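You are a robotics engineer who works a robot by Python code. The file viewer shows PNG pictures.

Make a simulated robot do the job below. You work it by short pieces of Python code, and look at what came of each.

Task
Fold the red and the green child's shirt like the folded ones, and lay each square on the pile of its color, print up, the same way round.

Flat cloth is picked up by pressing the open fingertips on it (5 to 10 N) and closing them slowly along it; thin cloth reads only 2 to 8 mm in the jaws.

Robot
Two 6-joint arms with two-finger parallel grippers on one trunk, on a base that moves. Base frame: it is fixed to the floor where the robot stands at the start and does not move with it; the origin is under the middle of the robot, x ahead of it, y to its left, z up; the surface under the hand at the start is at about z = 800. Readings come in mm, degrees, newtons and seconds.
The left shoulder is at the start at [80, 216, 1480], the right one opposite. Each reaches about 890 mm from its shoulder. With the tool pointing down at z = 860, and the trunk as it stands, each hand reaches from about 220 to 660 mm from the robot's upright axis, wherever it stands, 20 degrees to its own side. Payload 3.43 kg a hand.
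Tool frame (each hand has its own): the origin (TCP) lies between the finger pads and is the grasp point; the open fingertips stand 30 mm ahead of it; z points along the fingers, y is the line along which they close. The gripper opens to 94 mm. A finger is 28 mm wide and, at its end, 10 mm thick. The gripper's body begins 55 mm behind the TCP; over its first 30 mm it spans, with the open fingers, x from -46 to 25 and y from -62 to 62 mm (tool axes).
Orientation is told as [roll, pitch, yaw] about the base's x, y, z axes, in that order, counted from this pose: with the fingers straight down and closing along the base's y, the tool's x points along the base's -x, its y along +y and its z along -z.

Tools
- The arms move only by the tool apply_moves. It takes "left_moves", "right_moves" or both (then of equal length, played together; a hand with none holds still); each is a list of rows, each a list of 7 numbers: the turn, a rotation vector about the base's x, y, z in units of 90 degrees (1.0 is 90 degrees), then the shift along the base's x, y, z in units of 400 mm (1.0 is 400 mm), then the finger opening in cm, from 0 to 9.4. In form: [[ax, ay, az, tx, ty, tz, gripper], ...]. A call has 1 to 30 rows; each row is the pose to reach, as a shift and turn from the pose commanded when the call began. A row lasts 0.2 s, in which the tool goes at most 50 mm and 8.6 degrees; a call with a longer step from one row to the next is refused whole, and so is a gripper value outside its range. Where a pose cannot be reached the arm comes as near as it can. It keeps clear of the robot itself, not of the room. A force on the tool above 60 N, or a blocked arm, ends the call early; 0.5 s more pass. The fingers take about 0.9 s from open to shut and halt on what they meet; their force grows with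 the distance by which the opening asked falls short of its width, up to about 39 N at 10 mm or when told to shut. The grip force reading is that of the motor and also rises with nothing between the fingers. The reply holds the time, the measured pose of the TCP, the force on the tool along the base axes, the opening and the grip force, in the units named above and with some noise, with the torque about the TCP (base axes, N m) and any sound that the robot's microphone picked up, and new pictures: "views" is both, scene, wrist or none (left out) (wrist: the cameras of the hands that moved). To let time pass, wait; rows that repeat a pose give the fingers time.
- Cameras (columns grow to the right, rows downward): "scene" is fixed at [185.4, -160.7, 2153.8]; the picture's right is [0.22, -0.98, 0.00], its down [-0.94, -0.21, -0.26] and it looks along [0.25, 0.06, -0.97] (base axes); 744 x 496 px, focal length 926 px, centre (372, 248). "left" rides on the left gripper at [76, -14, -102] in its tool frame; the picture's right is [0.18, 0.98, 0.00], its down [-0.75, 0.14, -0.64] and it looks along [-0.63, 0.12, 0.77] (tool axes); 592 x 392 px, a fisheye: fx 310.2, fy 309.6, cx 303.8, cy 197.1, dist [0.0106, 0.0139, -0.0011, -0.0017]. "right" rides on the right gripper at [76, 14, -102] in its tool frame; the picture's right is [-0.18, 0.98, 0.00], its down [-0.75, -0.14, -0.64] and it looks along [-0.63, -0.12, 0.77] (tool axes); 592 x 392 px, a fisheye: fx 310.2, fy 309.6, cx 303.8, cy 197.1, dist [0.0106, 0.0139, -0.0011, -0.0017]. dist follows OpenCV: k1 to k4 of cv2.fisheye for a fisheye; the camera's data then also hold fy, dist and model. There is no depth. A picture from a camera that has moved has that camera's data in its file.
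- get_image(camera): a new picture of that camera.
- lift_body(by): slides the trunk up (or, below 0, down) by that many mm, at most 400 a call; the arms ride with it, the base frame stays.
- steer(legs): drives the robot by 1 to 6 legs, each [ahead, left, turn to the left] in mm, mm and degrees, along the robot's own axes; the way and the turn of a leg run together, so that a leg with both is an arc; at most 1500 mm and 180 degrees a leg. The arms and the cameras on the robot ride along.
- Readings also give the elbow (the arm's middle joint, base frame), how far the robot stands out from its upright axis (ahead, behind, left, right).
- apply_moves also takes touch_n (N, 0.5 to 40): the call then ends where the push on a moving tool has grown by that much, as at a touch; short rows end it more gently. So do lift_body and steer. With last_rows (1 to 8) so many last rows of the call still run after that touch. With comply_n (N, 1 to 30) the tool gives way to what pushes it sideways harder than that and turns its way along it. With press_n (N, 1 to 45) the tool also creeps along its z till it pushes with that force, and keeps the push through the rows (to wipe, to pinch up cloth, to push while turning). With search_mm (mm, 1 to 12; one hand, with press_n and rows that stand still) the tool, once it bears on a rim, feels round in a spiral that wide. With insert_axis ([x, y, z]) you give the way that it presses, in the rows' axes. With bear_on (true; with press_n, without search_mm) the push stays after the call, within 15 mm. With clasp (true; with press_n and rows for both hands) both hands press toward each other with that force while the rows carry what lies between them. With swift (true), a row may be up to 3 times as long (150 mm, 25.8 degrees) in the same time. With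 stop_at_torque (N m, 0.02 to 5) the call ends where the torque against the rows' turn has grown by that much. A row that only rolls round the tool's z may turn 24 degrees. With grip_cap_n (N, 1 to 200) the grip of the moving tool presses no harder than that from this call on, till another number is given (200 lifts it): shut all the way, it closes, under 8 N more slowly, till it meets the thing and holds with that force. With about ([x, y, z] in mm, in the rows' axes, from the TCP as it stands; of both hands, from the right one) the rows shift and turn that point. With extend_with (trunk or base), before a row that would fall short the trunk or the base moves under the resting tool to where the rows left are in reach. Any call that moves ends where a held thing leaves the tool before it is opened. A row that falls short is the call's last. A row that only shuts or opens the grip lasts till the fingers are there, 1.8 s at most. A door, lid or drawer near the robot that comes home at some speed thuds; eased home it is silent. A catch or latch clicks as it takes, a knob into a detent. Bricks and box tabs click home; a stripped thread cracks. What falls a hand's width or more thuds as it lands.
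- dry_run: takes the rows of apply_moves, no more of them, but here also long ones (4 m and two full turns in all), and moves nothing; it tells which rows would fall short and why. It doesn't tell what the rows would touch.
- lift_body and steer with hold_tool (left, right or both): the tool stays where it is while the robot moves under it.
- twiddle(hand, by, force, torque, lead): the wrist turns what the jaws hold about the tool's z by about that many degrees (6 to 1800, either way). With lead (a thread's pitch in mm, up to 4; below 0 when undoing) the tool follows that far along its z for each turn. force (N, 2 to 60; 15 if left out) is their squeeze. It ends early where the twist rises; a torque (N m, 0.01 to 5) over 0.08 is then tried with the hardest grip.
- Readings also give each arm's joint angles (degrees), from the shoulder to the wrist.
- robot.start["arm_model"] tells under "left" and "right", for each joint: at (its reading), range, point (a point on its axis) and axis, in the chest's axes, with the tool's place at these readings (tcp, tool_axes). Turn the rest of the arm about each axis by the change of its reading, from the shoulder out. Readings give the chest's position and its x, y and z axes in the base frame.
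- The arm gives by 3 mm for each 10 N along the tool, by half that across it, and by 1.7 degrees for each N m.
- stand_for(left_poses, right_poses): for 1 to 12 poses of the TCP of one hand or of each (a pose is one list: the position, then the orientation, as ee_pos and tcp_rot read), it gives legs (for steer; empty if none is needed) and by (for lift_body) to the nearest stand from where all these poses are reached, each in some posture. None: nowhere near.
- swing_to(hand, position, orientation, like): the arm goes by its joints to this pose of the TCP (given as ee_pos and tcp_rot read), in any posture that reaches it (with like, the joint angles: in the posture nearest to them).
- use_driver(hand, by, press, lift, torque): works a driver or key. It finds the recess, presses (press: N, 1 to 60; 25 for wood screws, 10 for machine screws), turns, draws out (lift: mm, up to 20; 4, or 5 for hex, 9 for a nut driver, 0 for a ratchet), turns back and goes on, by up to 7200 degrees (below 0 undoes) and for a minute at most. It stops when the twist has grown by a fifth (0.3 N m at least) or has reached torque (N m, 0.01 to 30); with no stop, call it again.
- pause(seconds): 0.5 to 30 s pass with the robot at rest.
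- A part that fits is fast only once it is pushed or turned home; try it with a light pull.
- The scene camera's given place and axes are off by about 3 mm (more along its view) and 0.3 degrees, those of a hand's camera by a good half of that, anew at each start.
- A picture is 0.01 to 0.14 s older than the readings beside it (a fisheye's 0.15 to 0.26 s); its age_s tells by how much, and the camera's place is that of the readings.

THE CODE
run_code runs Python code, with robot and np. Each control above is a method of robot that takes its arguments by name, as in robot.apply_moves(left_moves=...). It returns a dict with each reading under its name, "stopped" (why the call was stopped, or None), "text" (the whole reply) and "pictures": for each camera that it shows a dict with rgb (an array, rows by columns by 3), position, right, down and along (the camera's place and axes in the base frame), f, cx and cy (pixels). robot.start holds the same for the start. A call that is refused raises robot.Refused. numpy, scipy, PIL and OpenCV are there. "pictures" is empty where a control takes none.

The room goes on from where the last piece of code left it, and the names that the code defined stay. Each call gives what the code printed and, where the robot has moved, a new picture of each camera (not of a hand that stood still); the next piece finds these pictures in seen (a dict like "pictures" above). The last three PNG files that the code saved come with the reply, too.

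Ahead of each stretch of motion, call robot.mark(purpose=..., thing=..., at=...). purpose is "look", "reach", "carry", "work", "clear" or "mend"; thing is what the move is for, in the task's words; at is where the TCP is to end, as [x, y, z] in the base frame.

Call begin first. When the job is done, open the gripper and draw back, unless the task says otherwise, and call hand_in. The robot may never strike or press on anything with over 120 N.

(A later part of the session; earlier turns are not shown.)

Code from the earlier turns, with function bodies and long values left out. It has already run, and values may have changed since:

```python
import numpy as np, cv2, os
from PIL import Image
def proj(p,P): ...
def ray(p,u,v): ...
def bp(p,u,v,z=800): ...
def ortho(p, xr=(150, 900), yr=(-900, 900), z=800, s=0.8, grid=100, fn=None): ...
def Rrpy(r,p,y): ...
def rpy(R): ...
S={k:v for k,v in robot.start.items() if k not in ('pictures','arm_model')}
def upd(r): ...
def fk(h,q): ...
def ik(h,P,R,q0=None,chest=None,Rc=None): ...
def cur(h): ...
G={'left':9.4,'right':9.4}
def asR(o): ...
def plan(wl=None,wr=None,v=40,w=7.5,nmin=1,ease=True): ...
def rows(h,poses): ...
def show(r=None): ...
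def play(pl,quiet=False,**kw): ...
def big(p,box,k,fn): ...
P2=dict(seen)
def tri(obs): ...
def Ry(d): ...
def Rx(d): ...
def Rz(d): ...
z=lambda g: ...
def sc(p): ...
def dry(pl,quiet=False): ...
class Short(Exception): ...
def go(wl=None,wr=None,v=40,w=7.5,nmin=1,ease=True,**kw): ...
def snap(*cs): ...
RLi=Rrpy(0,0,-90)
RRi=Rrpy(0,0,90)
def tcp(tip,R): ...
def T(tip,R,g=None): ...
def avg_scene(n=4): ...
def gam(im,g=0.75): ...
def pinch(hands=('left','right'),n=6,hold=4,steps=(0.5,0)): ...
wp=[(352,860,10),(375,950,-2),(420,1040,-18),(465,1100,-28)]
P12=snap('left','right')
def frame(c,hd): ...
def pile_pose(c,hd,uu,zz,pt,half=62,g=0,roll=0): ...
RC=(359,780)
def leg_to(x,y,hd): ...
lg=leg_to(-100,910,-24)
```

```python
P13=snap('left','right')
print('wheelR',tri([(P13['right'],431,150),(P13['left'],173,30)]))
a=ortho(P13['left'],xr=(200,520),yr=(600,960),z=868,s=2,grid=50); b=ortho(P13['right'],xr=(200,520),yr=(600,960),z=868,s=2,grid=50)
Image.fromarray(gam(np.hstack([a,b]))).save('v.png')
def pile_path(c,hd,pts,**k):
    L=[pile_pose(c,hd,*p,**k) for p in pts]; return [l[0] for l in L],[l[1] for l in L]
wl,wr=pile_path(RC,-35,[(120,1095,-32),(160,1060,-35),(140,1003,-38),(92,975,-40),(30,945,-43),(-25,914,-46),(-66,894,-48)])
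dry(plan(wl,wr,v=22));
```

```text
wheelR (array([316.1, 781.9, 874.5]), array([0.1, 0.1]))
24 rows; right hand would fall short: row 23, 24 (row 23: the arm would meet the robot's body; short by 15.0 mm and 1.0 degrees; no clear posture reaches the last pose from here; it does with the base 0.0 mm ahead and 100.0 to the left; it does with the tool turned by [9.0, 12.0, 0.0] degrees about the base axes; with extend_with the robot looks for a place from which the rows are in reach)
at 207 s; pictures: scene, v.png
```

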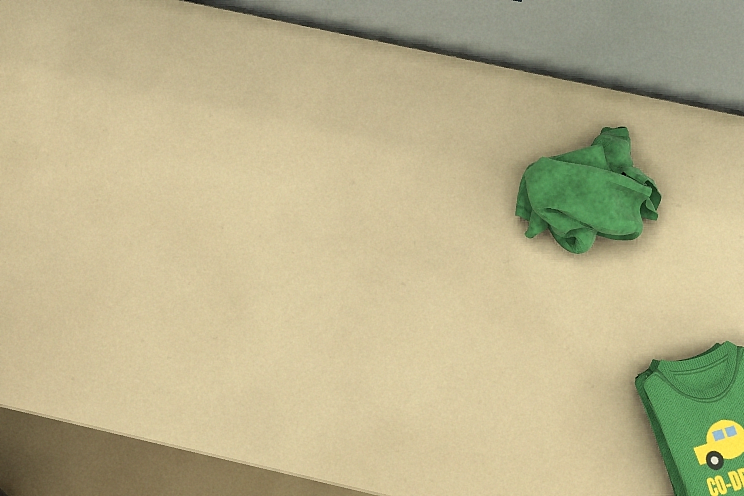

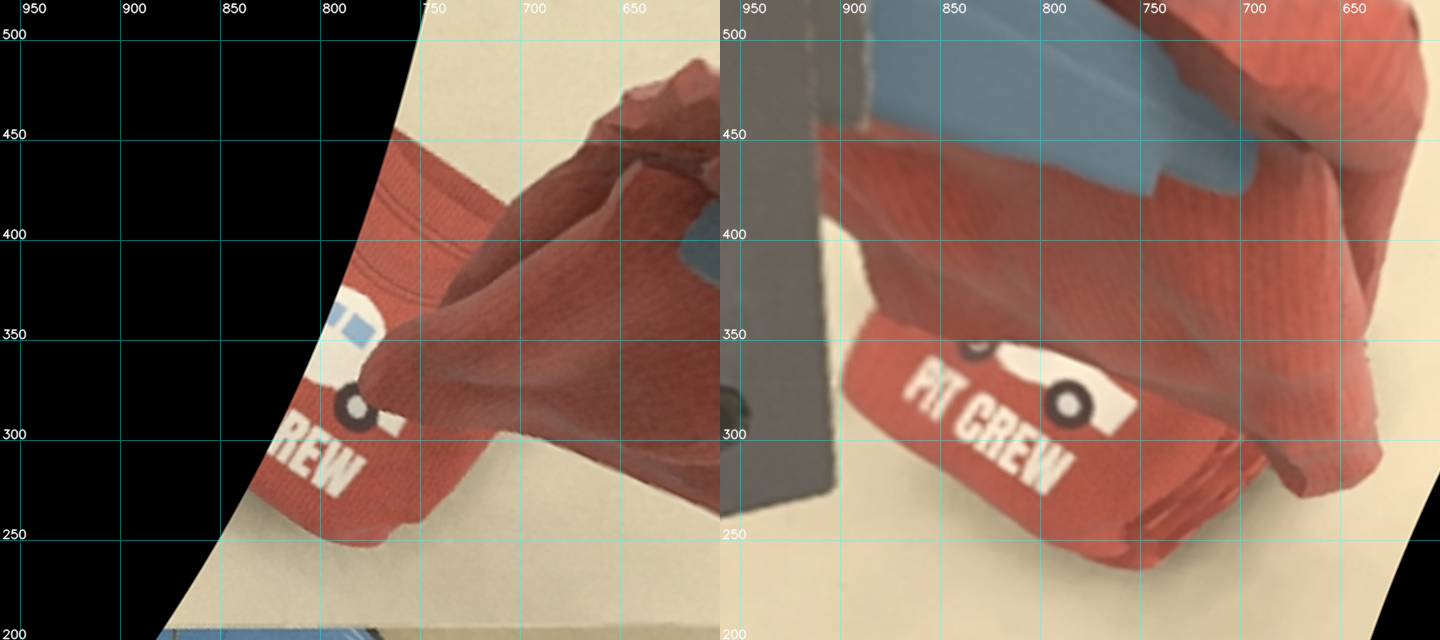

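```python
RC=(358,779)
pts=[(120,1095,-31),(160,1060,-34),(140,1003,-36),(92,975,-37),(30,947,-37),(-22,918,-37),(-70,895,-36)]
wl,wr=pile_path(RC,-35,pts)
print(dry(plan(wl,wr,v=22)))
robot.mark(purpose='carry',thing='the folded red shirt',at=[325,880,918])
go(wl[:-1],wr[:-1],v=[28,24,22,20,20,18])
P13=snap('left','right')
def ortho_f(p,c,hd,z,ur=(-140,160),nr=(-140,140),s=2.5,grid=50):
    C,u,n=frame(c,hd); us=np.arange(ur[1],ur[0],-1/s); ns=np.arange(nr[1],nr[0],-1/s)
    U,N=np.meshgrid(us,ns,indexing='ij'); P=C+U[...,None]*u+N[...,None]*n+[0,0,z]
    uv=proj(p,P).astype(np.float32); im=cv2.remap(np.ascontiguousarray(p['rgb']),uv[...,0],uv[...,1],cv2.INTER_CUBIC); ov=im.copy()
    for a in range(-400,401,grid):
        r=int((ur[1]-a)*s); c_=int((nr[1]-a)*s); cv2.line(ov,(0,r),(im.shape[1],r),(0,255,255),1); cv2.line(ov,(c_,0),(c_,im.shape[0]),(0,255,255),1)
        for I in(im,ov): cv2.putText(I,str(a),(2,r-2),0,0.4,(255,255,255),1); cv2.putText(I,str(a),(c_+2,12),0,0.4,(255,255,255),1)
    return cv2.addWeighted(im,.65,ov,.35,0)
Image.fromarray(gam(np.hstack([ortho_f(P13[c],RC,-35,875) for c in('left','right')]))).save('v.png')
```

```text
24 rows; every row is in reach
True
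left [360.1, 853.7, 942.6] [37.0, 0.1, -124.9] F [-1.1, -1.2, -0.2] w 11.8 gf 33.9 q [-8.1, -17.8, 0.0, 118.5, 2.2, -63.8, -93.6]
right [289.5, 752.7, 942.3] [-37.2, 0.1, 54.8] F [-1.6, 1.0, 1.8] w 11.5 gf 36.4 q [-52.1, -0.6, 0.0, 102.3, -33.1, -84.4, -28.1]
at 218 s; pictures: scene, right, left, v.png
```

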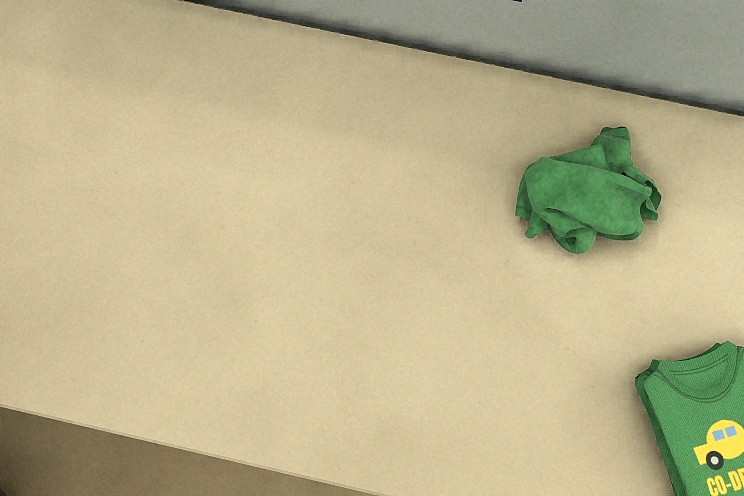

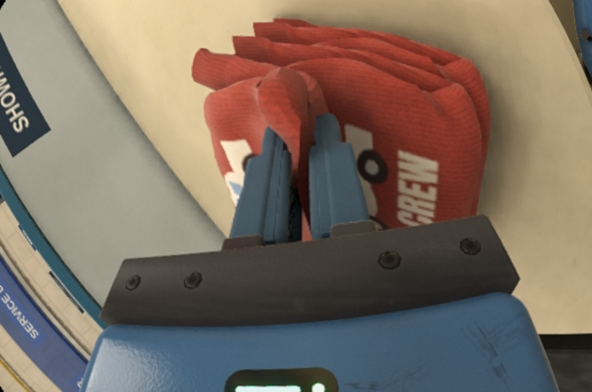

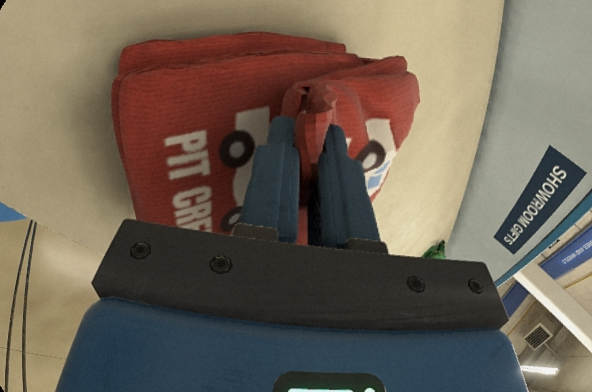

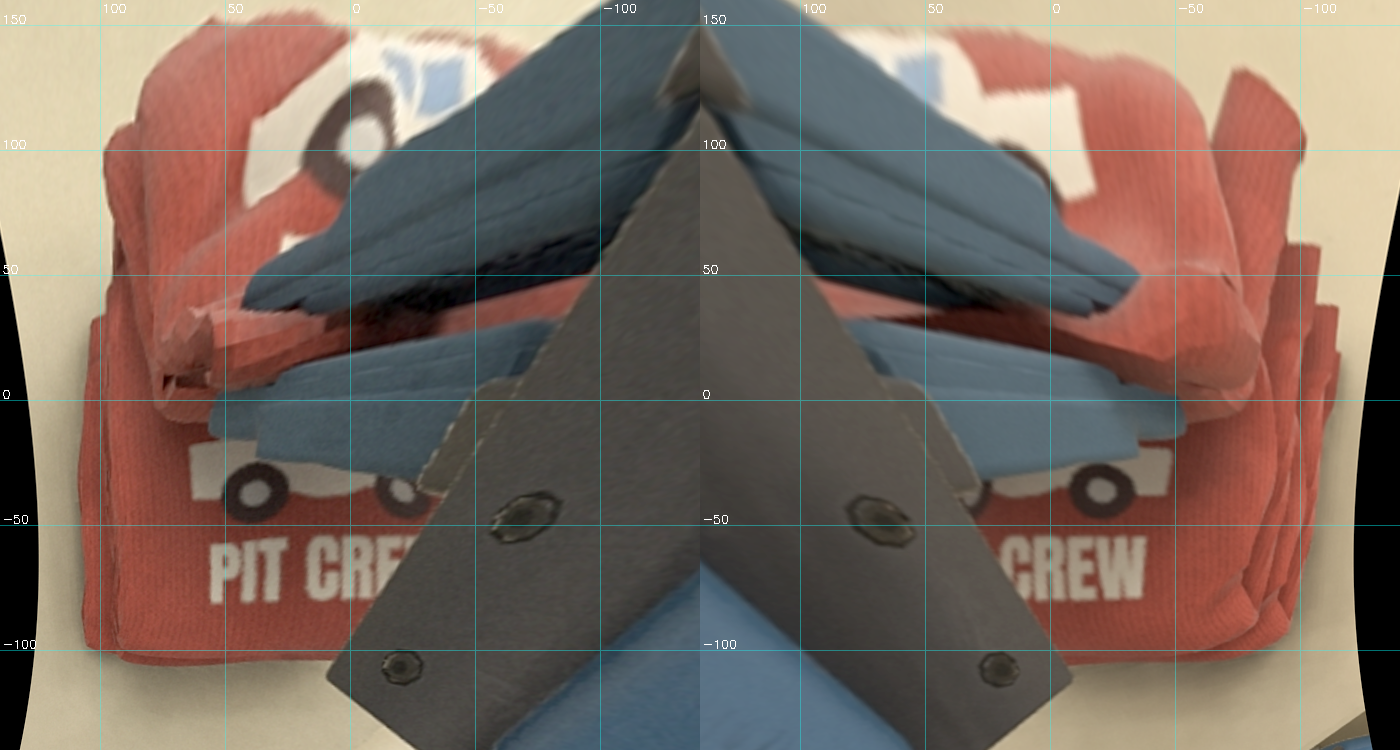

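```python
C_,u_,n_=frame((358,779),-35); RC2=tuple((C_+6*n_)[:2])
wl,wr=pile_path(RC2,-35,[(-52,903,-37),(-72,894,-36)])
go(wl,wr,v=[16,12])
P13=snap('left','right')
Image.fromarray(gam(np.hstack([ortho_f(P13[c],RC,-35,885) for c in('left','right')]))).save('v.png')
```

```text
left [323.5, 886.1, 919.4] [36.5, -0.3, -125.0] F [1.0, -3.3, 3.6] w 12.2 gf 34.2 q [-5.3, -25.4, 0.0, 119.8, 4.7, -58.2, -97.3]
right [252.7, 784.6, 919.2] [-36.3, 0.0, 55.3] F [0.5, -1.4, 4.8] w 11.5 gf 36.3 q [-59.3, -3.0, 0.0, 101.1, -34.1, -85.3, -20.6]
at 225 s; pictures: scene, right, left, v.png
```

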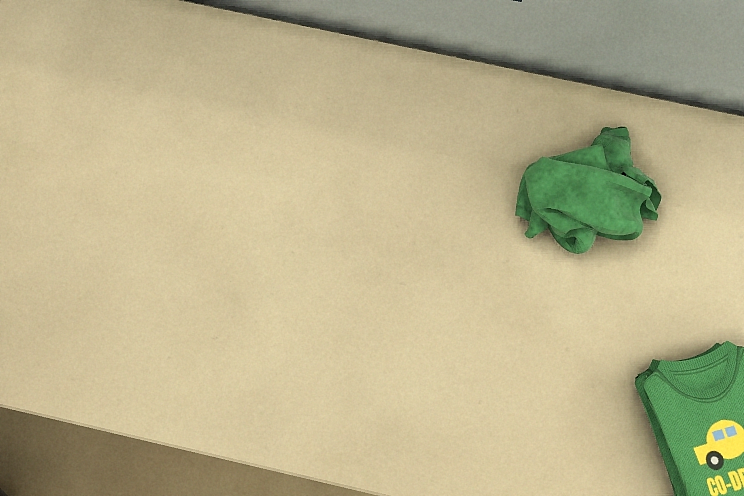

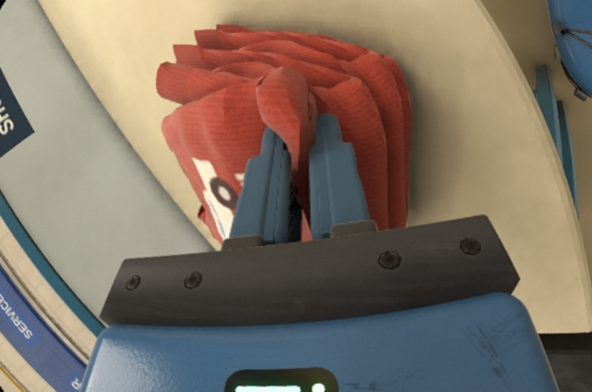

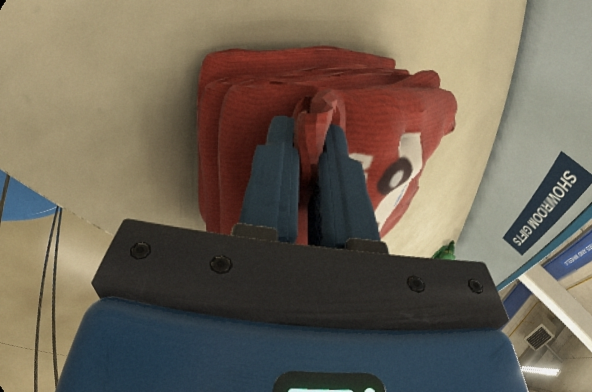

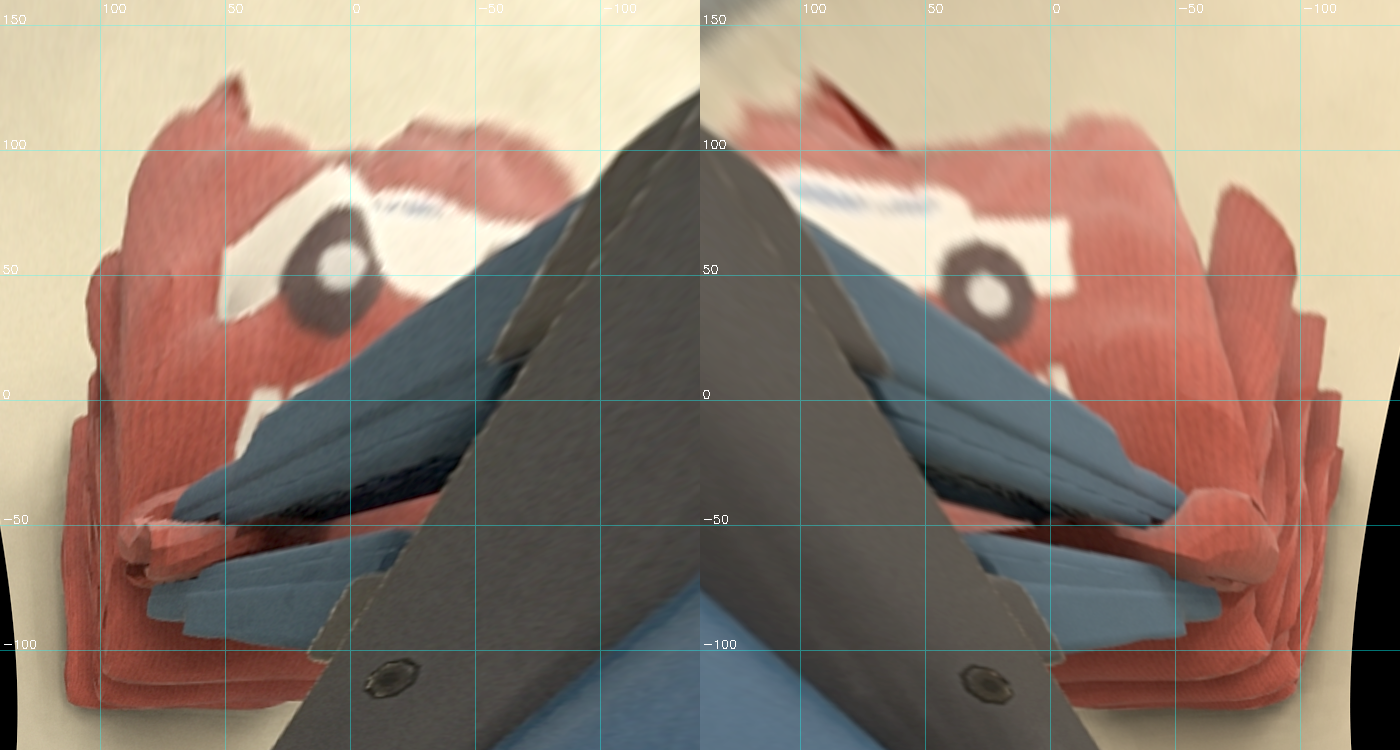

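```python
P13=snap('left','right')
a=big(P13['left'],(320,50,480,260),5,None); b=big(P13['right'],(140,50,300,260),5,None)
Image.fromarray(gam(np.hstack([a,b]))).save('v.png')
def toF(X,c=RC,hd=-35):
    C,u,n=frame(c,hd); d=np.asarray(X)-C; return np.round([d@u,d@n,X[2]],1)
for c in('left','right'): print(c,toF(P13[c]['position']))
for zz in(885,895,905,915):
    print(zz,'wheelL',toF(bp(P13['left'],396,177,zz)),'wheelR',toF(bp(P13['right'],223,192,zz)))
```

```text
left [-162.5  144.6  992.4]
right [-162.4 -131.2  994.1]
885 wheelL [ 51.5   5.7 885. ] wheelR [ 42.5  23.7 885. ]
895 wheelL [ 31.5  18.6 895. ] wheelR [ 23.7   9.5 895. ]
905 wheelL [ 11.6  31.6 905. ] wheelR [  4.9  -4.7 905. ]
915 wheelL [ -8.3  44.5 915. ] wheelR [-13.9 -18.9 915. ]
at 229 s; pictures: v.png
```

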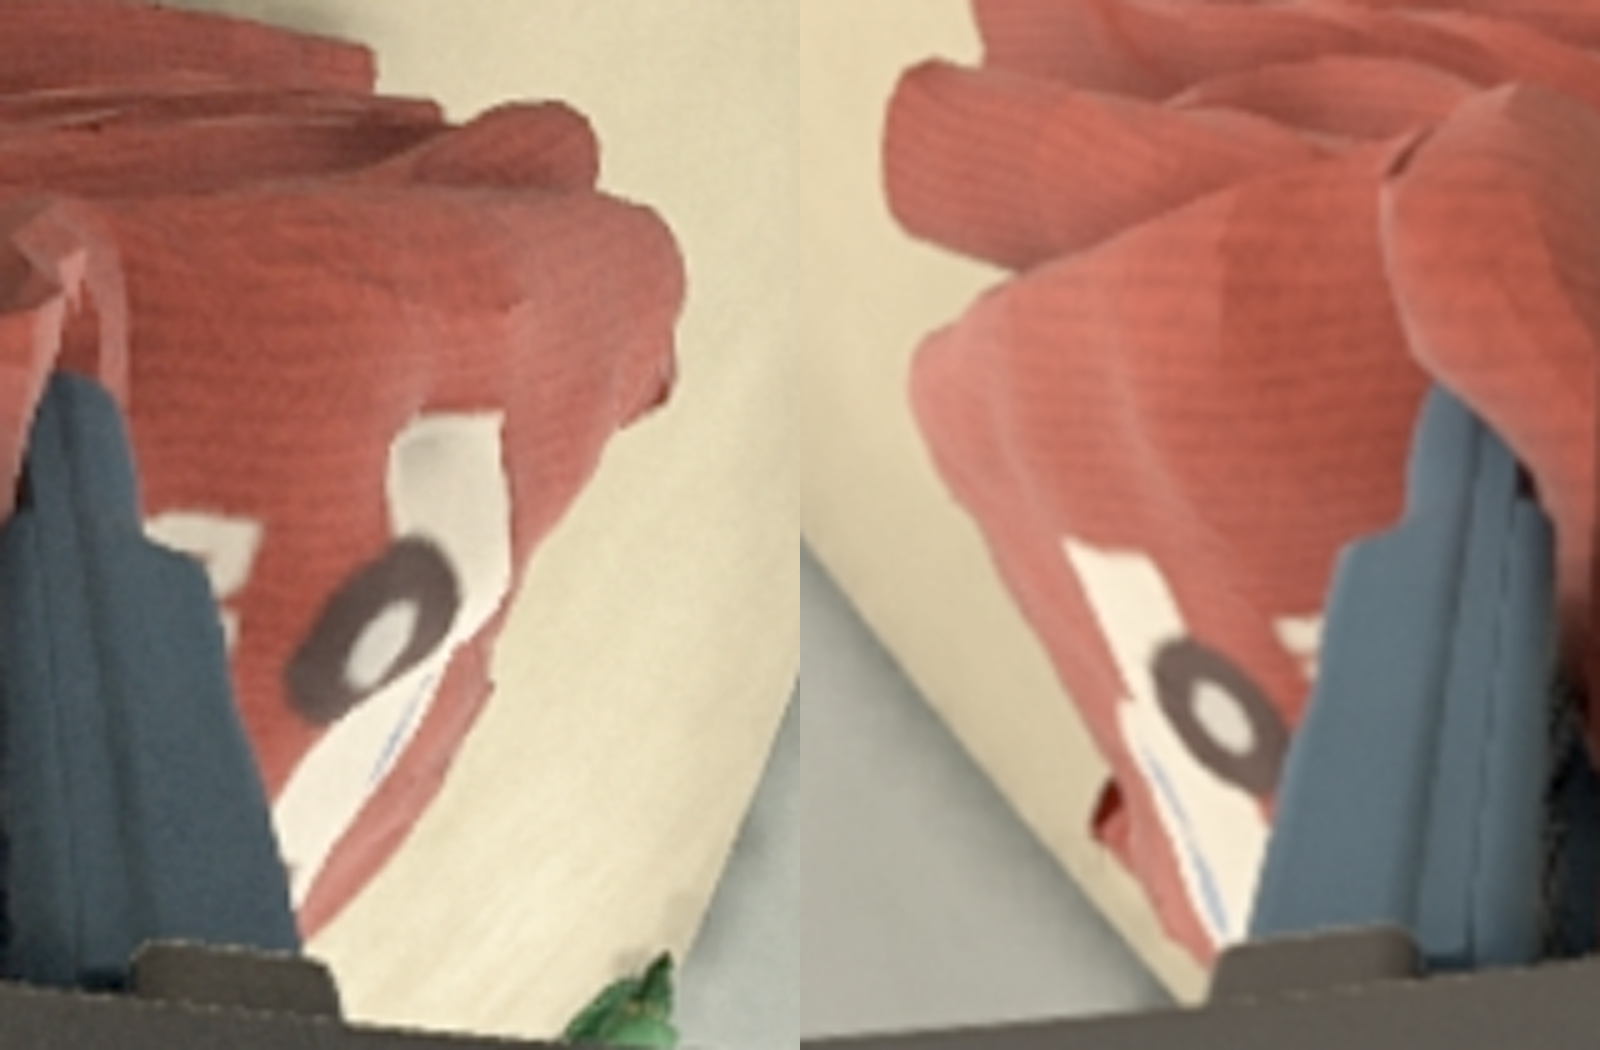

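```python
RC3=tuple((C_+4*n_)[:2])
a=pile_pose(RC3,-35,-85,898,-33)
b=pile_pose(RC3,-35,-87,900,-31,g=3.0)
c=pile_pose(RC3,-35,-112,908,-22,half=85,g=3.0,roll=4)
d=pile_pose(RC3,-35,-122,935,-14,half=118,g=3.4,roll=6)
e=pile_pose(RC3,-35,-40,1010,-16,half=135,g=4,roll=6)
ok=dry(plan([x[0] for x in(a,b,c,d,e)],[x[1] for x in(a,b,c,d,e)],v=[10,1.2,12,20,32]))
if ok:
    go([a[0]],[a[1]],v=8)
    robot.mark(purpose='clear',thing='the folded red shirt',at=list(e[0][0].round()))
    go([x[0] for x in(b,c,d,e)],[x[1] for x in(b,c,d,e)],v=[1.2,12,20,32])
    P13=snap('left','right')
    Image.fromarray(gam(np.hstack([ortho_f(P13[c],RC,-35,900) for c in('left','right')]))).save('v.png')
```

```text
14 rows; every row is in reach
left [313.1, 891.3, 923.1] [32.8, 0.1, -124.9] F [0.0, -2.6, 2.6] w 12.2 gf 34.7 q [-6.2, -25.7, 0.0, 122.0, 3.0, -63.6, -95.7]
right [241.1, 789.9, 922.6] [-33.1, -0.1, 54.8] F [0.5, 0.3, 2.6] w 11.5 gf 36.3 q [-59.7, -3.3, 0.0, 103.3, -31.1, -88.4, -20.9]
left [399.3, 922.9, 1037.5] [15.8, -5.9, -125.4] F [-1.1, -1.6, 0.1] w 40.6 gf 0.1 q [9.2, 1.2, 0.0, 124.5, 11.9, -112.4, -104.4]
right [241.9, 696.4, 1038.9] [-15.4, -5.9, 55.1] F [-2.0, 1.0, 0.7] w 39.0 gf 0.0 q [-33.6, -0.6, 0.0, 126.9, -7.2, -111.1, -47.7]
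at 238 s; pictures: scene, right, left, v.png
```

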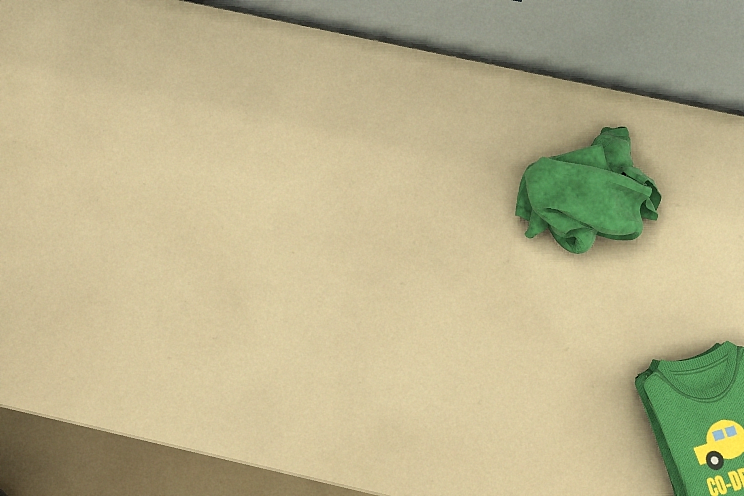

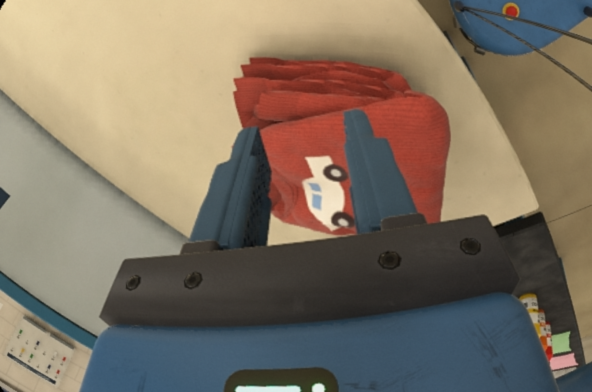

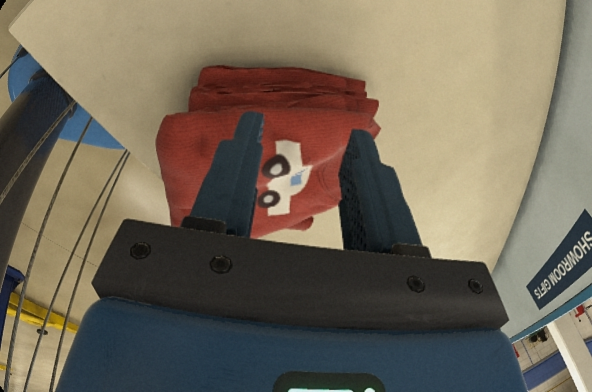

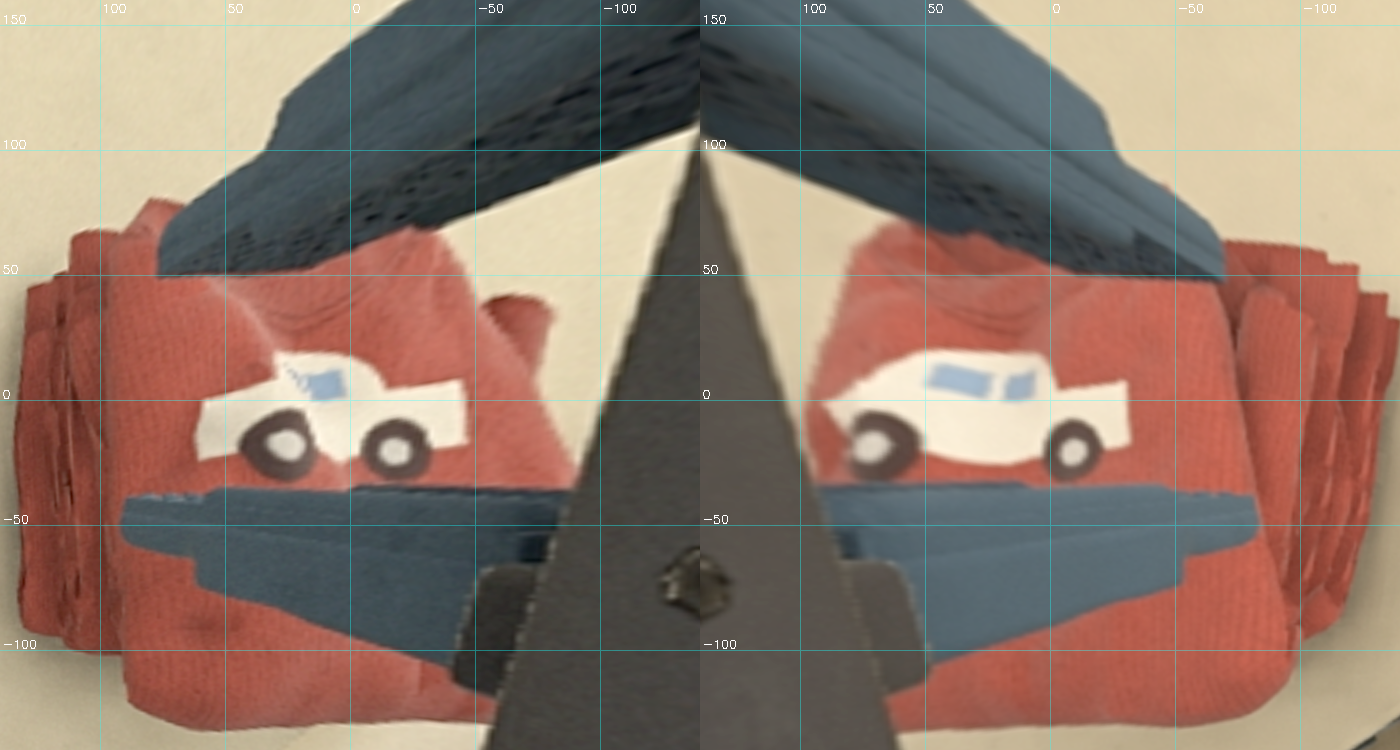

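```python
def avg(c,n=3):
    ps=[robot.get_image(camera=c)['pictures'][c] for _ in range(n)]
    p=dict(ps[-1]); p['rgb']=np.mean([q['rgb'].astype(np.float32) for q in ps],0).round().astype(np.uint8); return p
P14={c:avg(c) for c in('left','right')}
def bigg(p,box,k,step=20):
    im=gam(big(p,box,k,None)).copy(); x0,y0,x1,y1=box
    for x in range((x0//step+1)*step,x1,step):
        cv2.putText(im,str(x),(int((x-x0+.5)*k)-12,12),0,0.4,(0,0,255),1); cv2.line(im,(int((x-x0+.5)*k),14),(int((x-x0+.5)*k),22),(0,0,255),1)
    for y in range((y0//step+1)*step,y1,step):
        cv2.putText(im,str(y),(10,int((y-y0+.5)*k)+4),0,0.4,(0,0,255),1); cv2.line(im,(0,int((y-y0+.5)*k)),(8,int((y-y0+.5)*k)),(0,0,255),1)
    return im
Image.fromarray(bigg(P14['left'],(140,50,400,260),5)).save('v.png'); Image.fromarray(bigg(P14['right'],(210,40,470,260),5)).save('v2.png')
print('wheelL',toF(tri([(P14['left'],276,168),(P14['right'],342,221)])[0]),'wheelR',toF(tri([(P14['left'],268,199),(P14['right'],335,173)])[0]))
for c in('left','right'): print(c,toF(P14[c]['position']))
```

```text
wheelL [-24.3  44.5 919.6] wheelR [-21.8 -13.2 904.8]
left [ -90.3  227.5 1123.1]
right [ -89.8 -218.7 1126.1]
at 238 s; pictures: v.png, v2.png
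```

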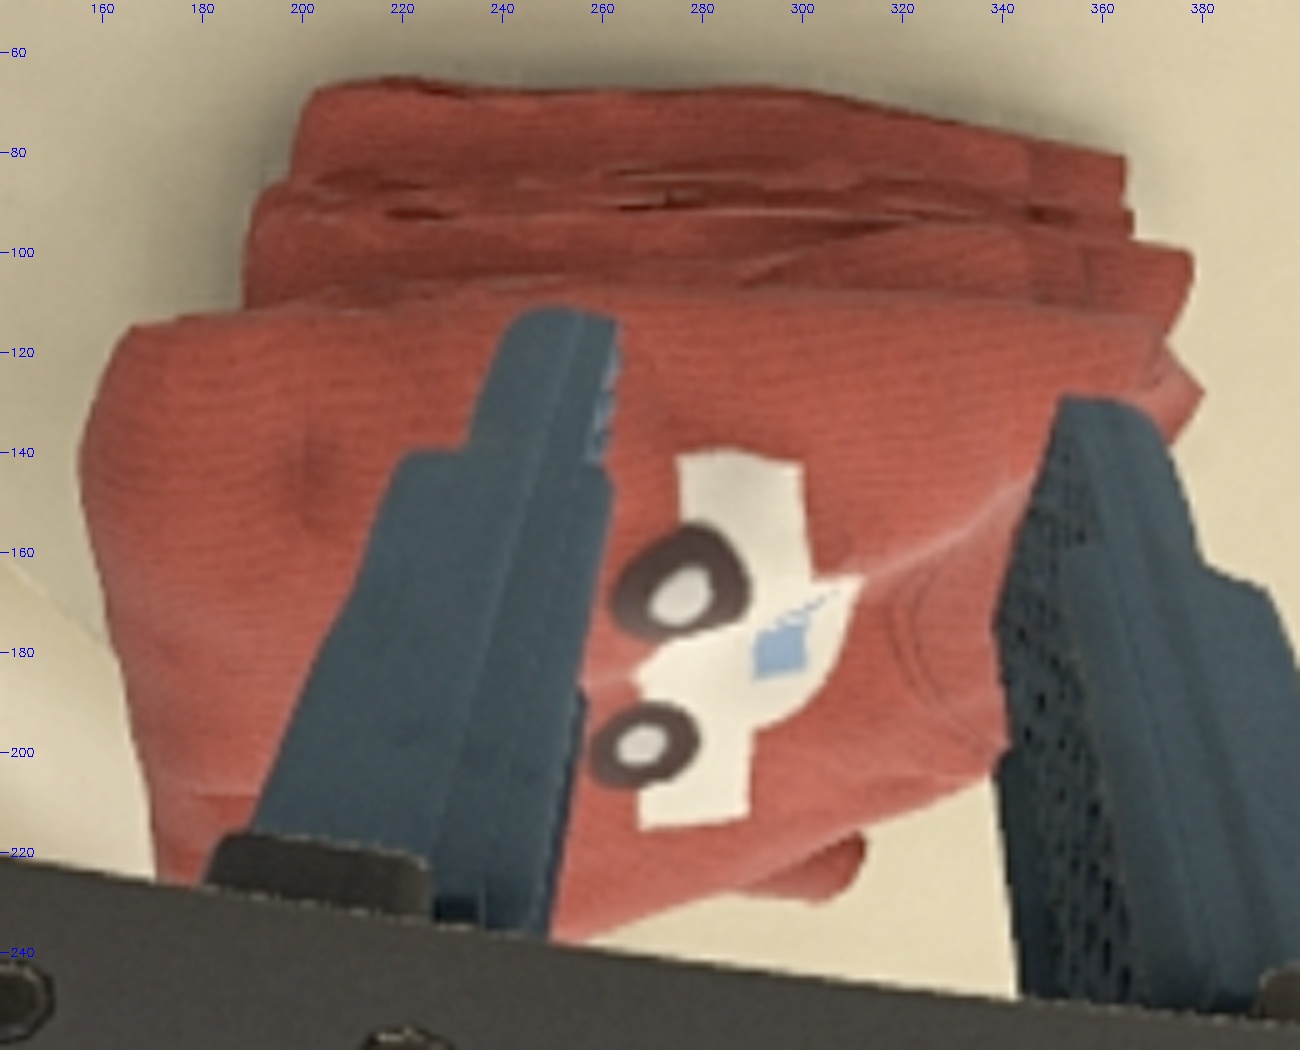

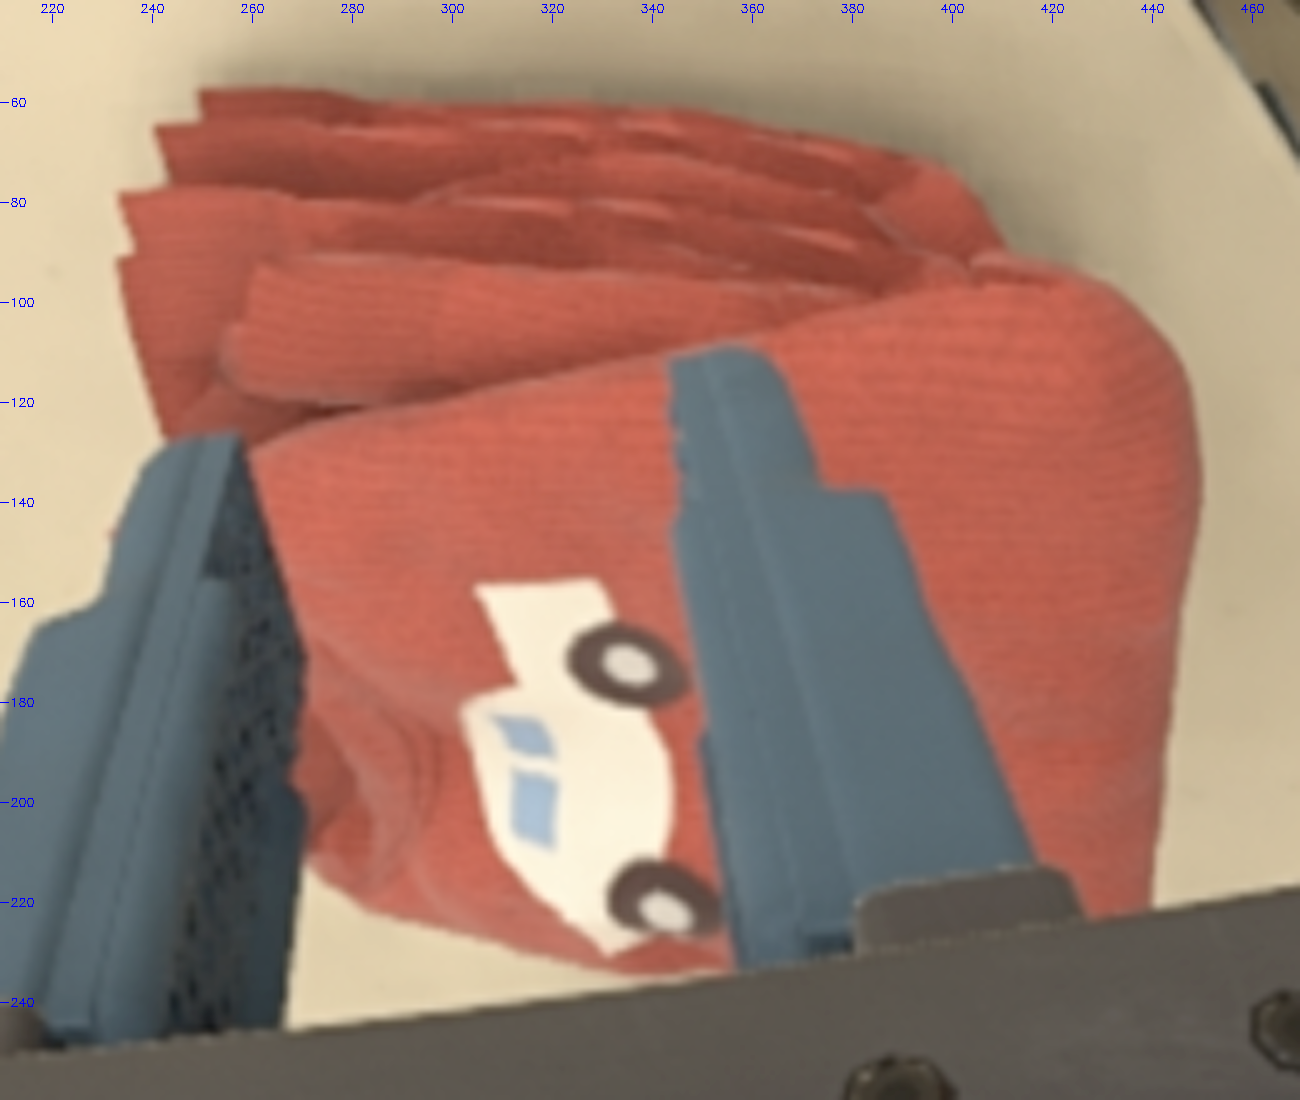

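```python
robot.mark(purpose='look',thing='the folded red shirt on its pile',at=S['left_ee_pos'])
r=upd(robot.apply_moves(left_moves=[z(9.4)],right_moves=[z(9.4)])); G['left']=G['right']=9.4
P15={c:avg(c) for c in('left','right')}
Image.fromarray(bigg(P15['left'],(140,50,400,260),5)).save('v.png'); Image.fromarray(bigg(P15['right'],(210,40,470,260),5)).save('v2.png')
Image.fromarray(gam(np.hstack([ortho_f(P15[c],RC,-35,900) for c in('left','right')]))).save('v3.png')
```

```text
at 239 s; pictures: scene, right, left, v.png, v2.png, v3.png
```

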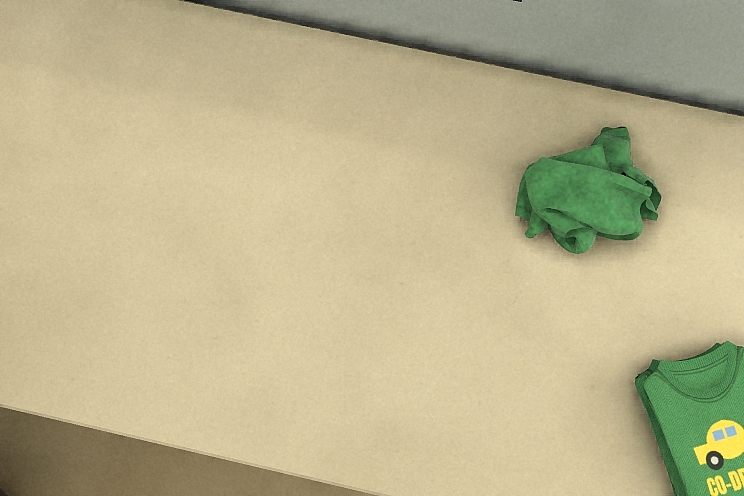

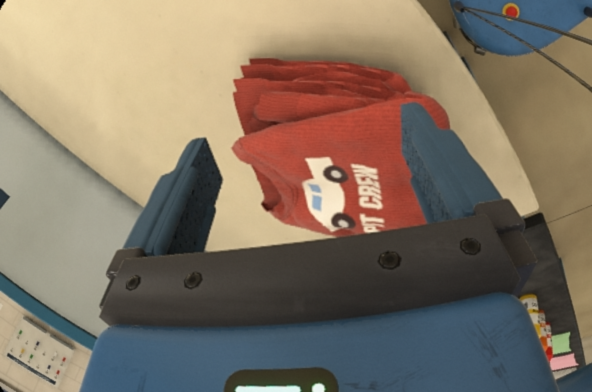

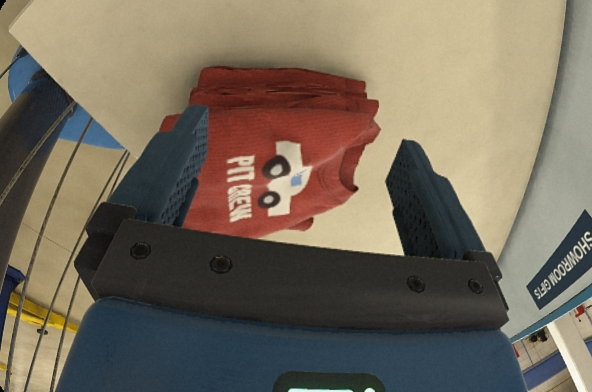

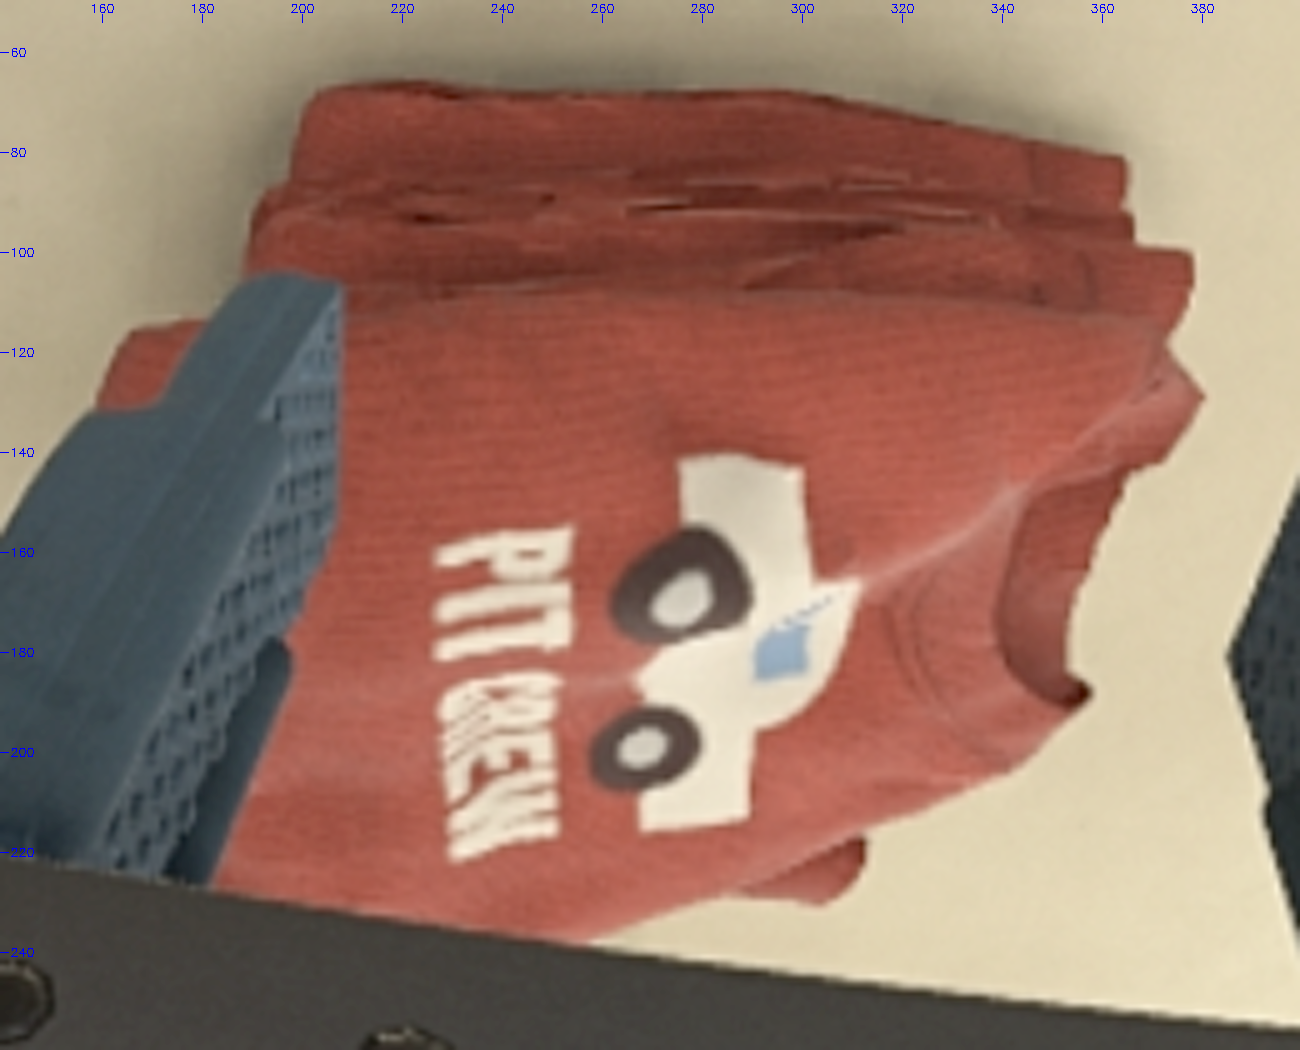

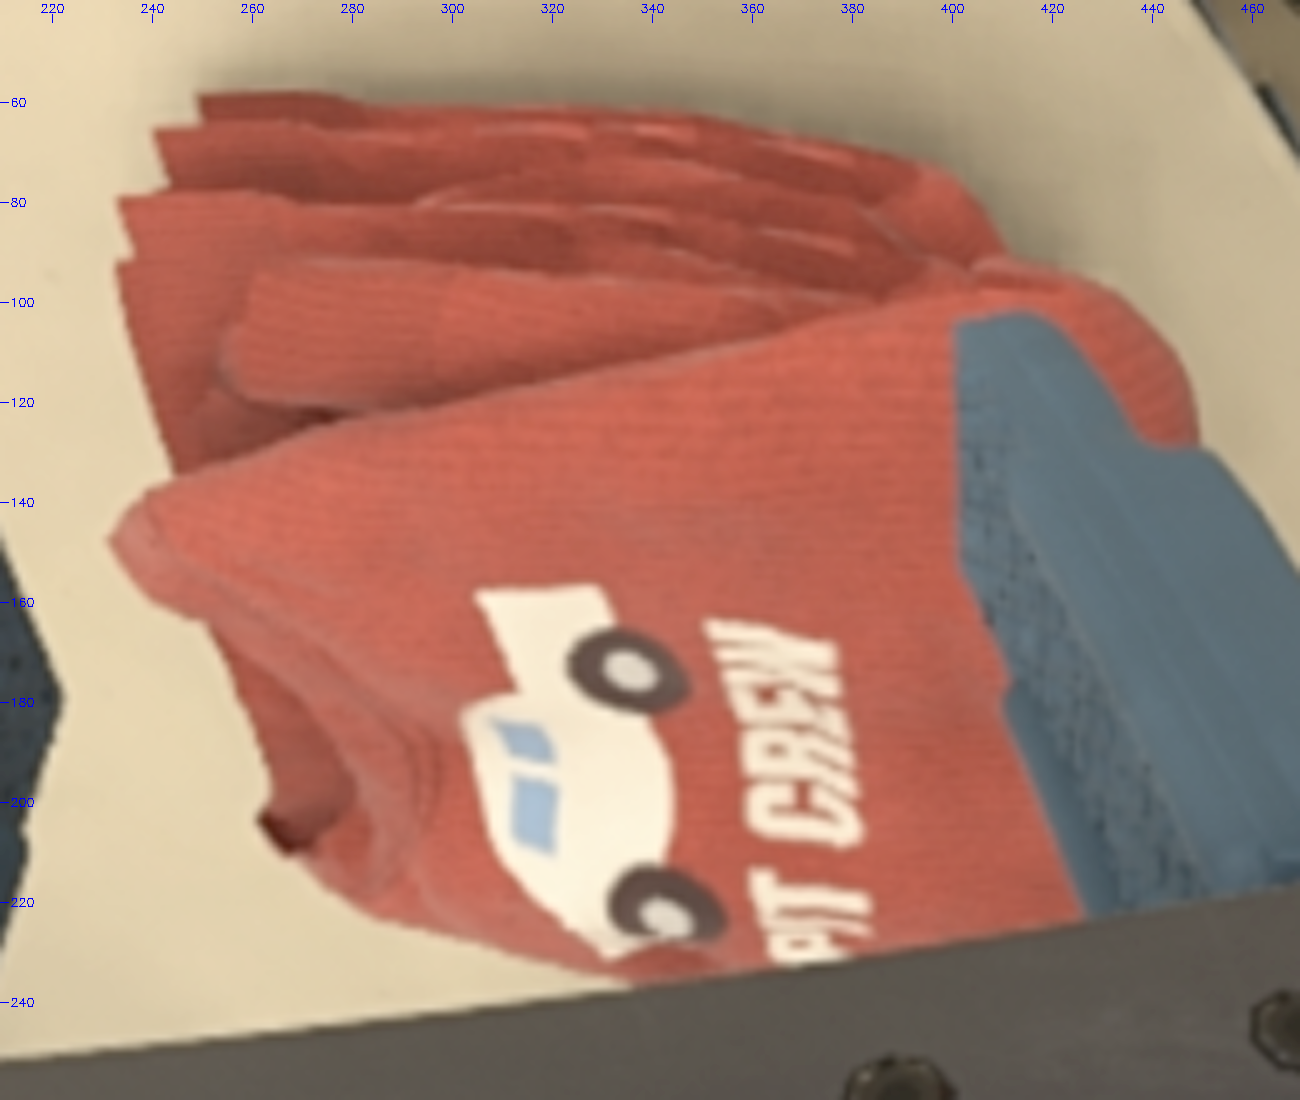

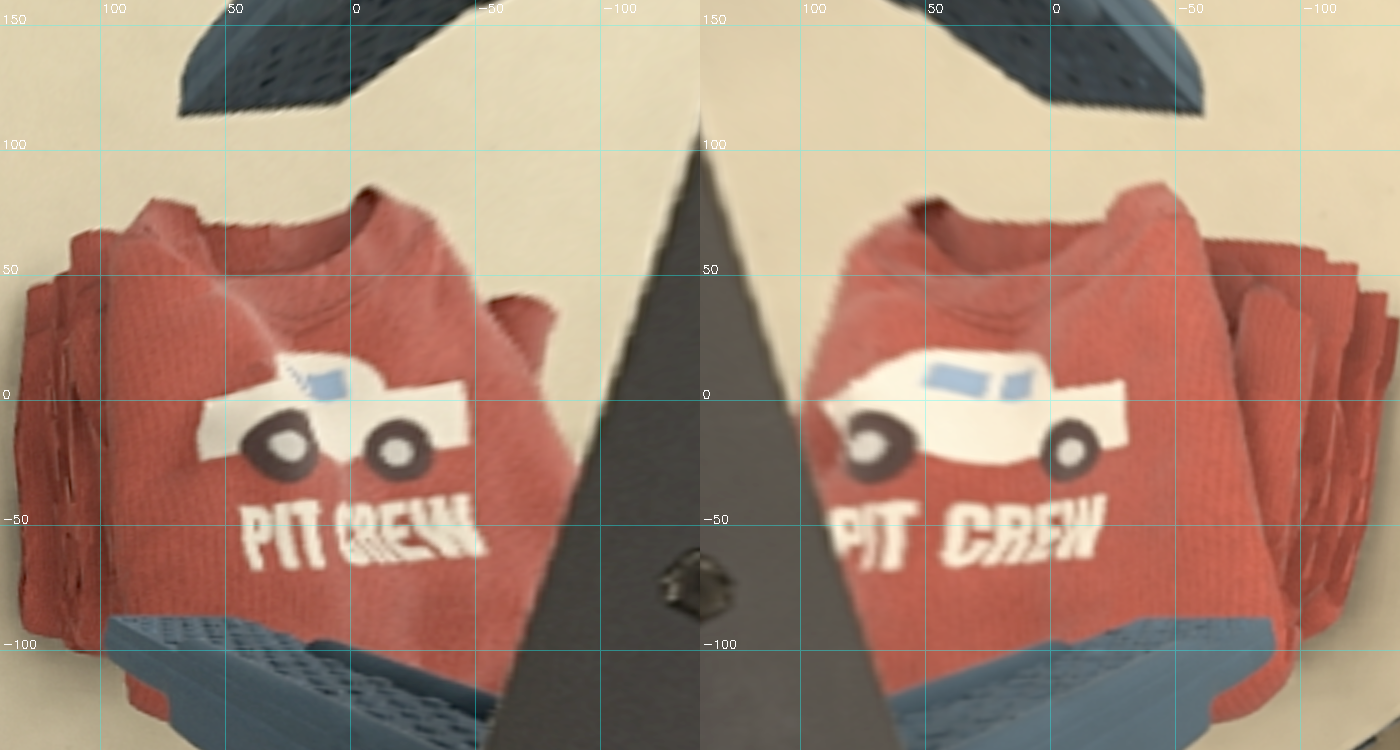

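```python
robot.mark(purpose='mend',thing='the folded red shirt (overhangs its pile)',at=[300,900,910])
ps=[pile_pose(RC,-35,-85,965,-17,half=90,g=7,roll=3),pile_pose(RC,-35,-111,915,-21,half=63,g=6.2),pile_pose(RC,-35,-109,882,-21,half=62,g=6.2)]
go([p[0] for p in ps],[p[1] for p in ps],v=[30,22,12])
P15={c:avg(c,1) for c in('left','right')}
Image.fromarray(np.hstack([bigg(P15['left'],(160,10,440,260),3),bigg(P15['right'],(170,10,450,260),3)])).save('v.png')
```

```text
left [295.8, 898.4, 910.9] [20.9, -0.2, -125.0] F [-2.1, -2.2, 3.4] w 62.7 gf 0.3 q [-7.4, -22.3, 0.0, 121.1, 1.7, -77.9, -94.2]
right [224.0, 797.6, 910.9] [-21.2, 0.1, 55.1] F [-1.6, 0.9, 4.2] w 63.4 gf 0.1 q [-56.4, -2.7, 0.0, 103.9, -19.6, -92.8, -24.6]
at 243 s; pictures: scene, right, left, v.png
```

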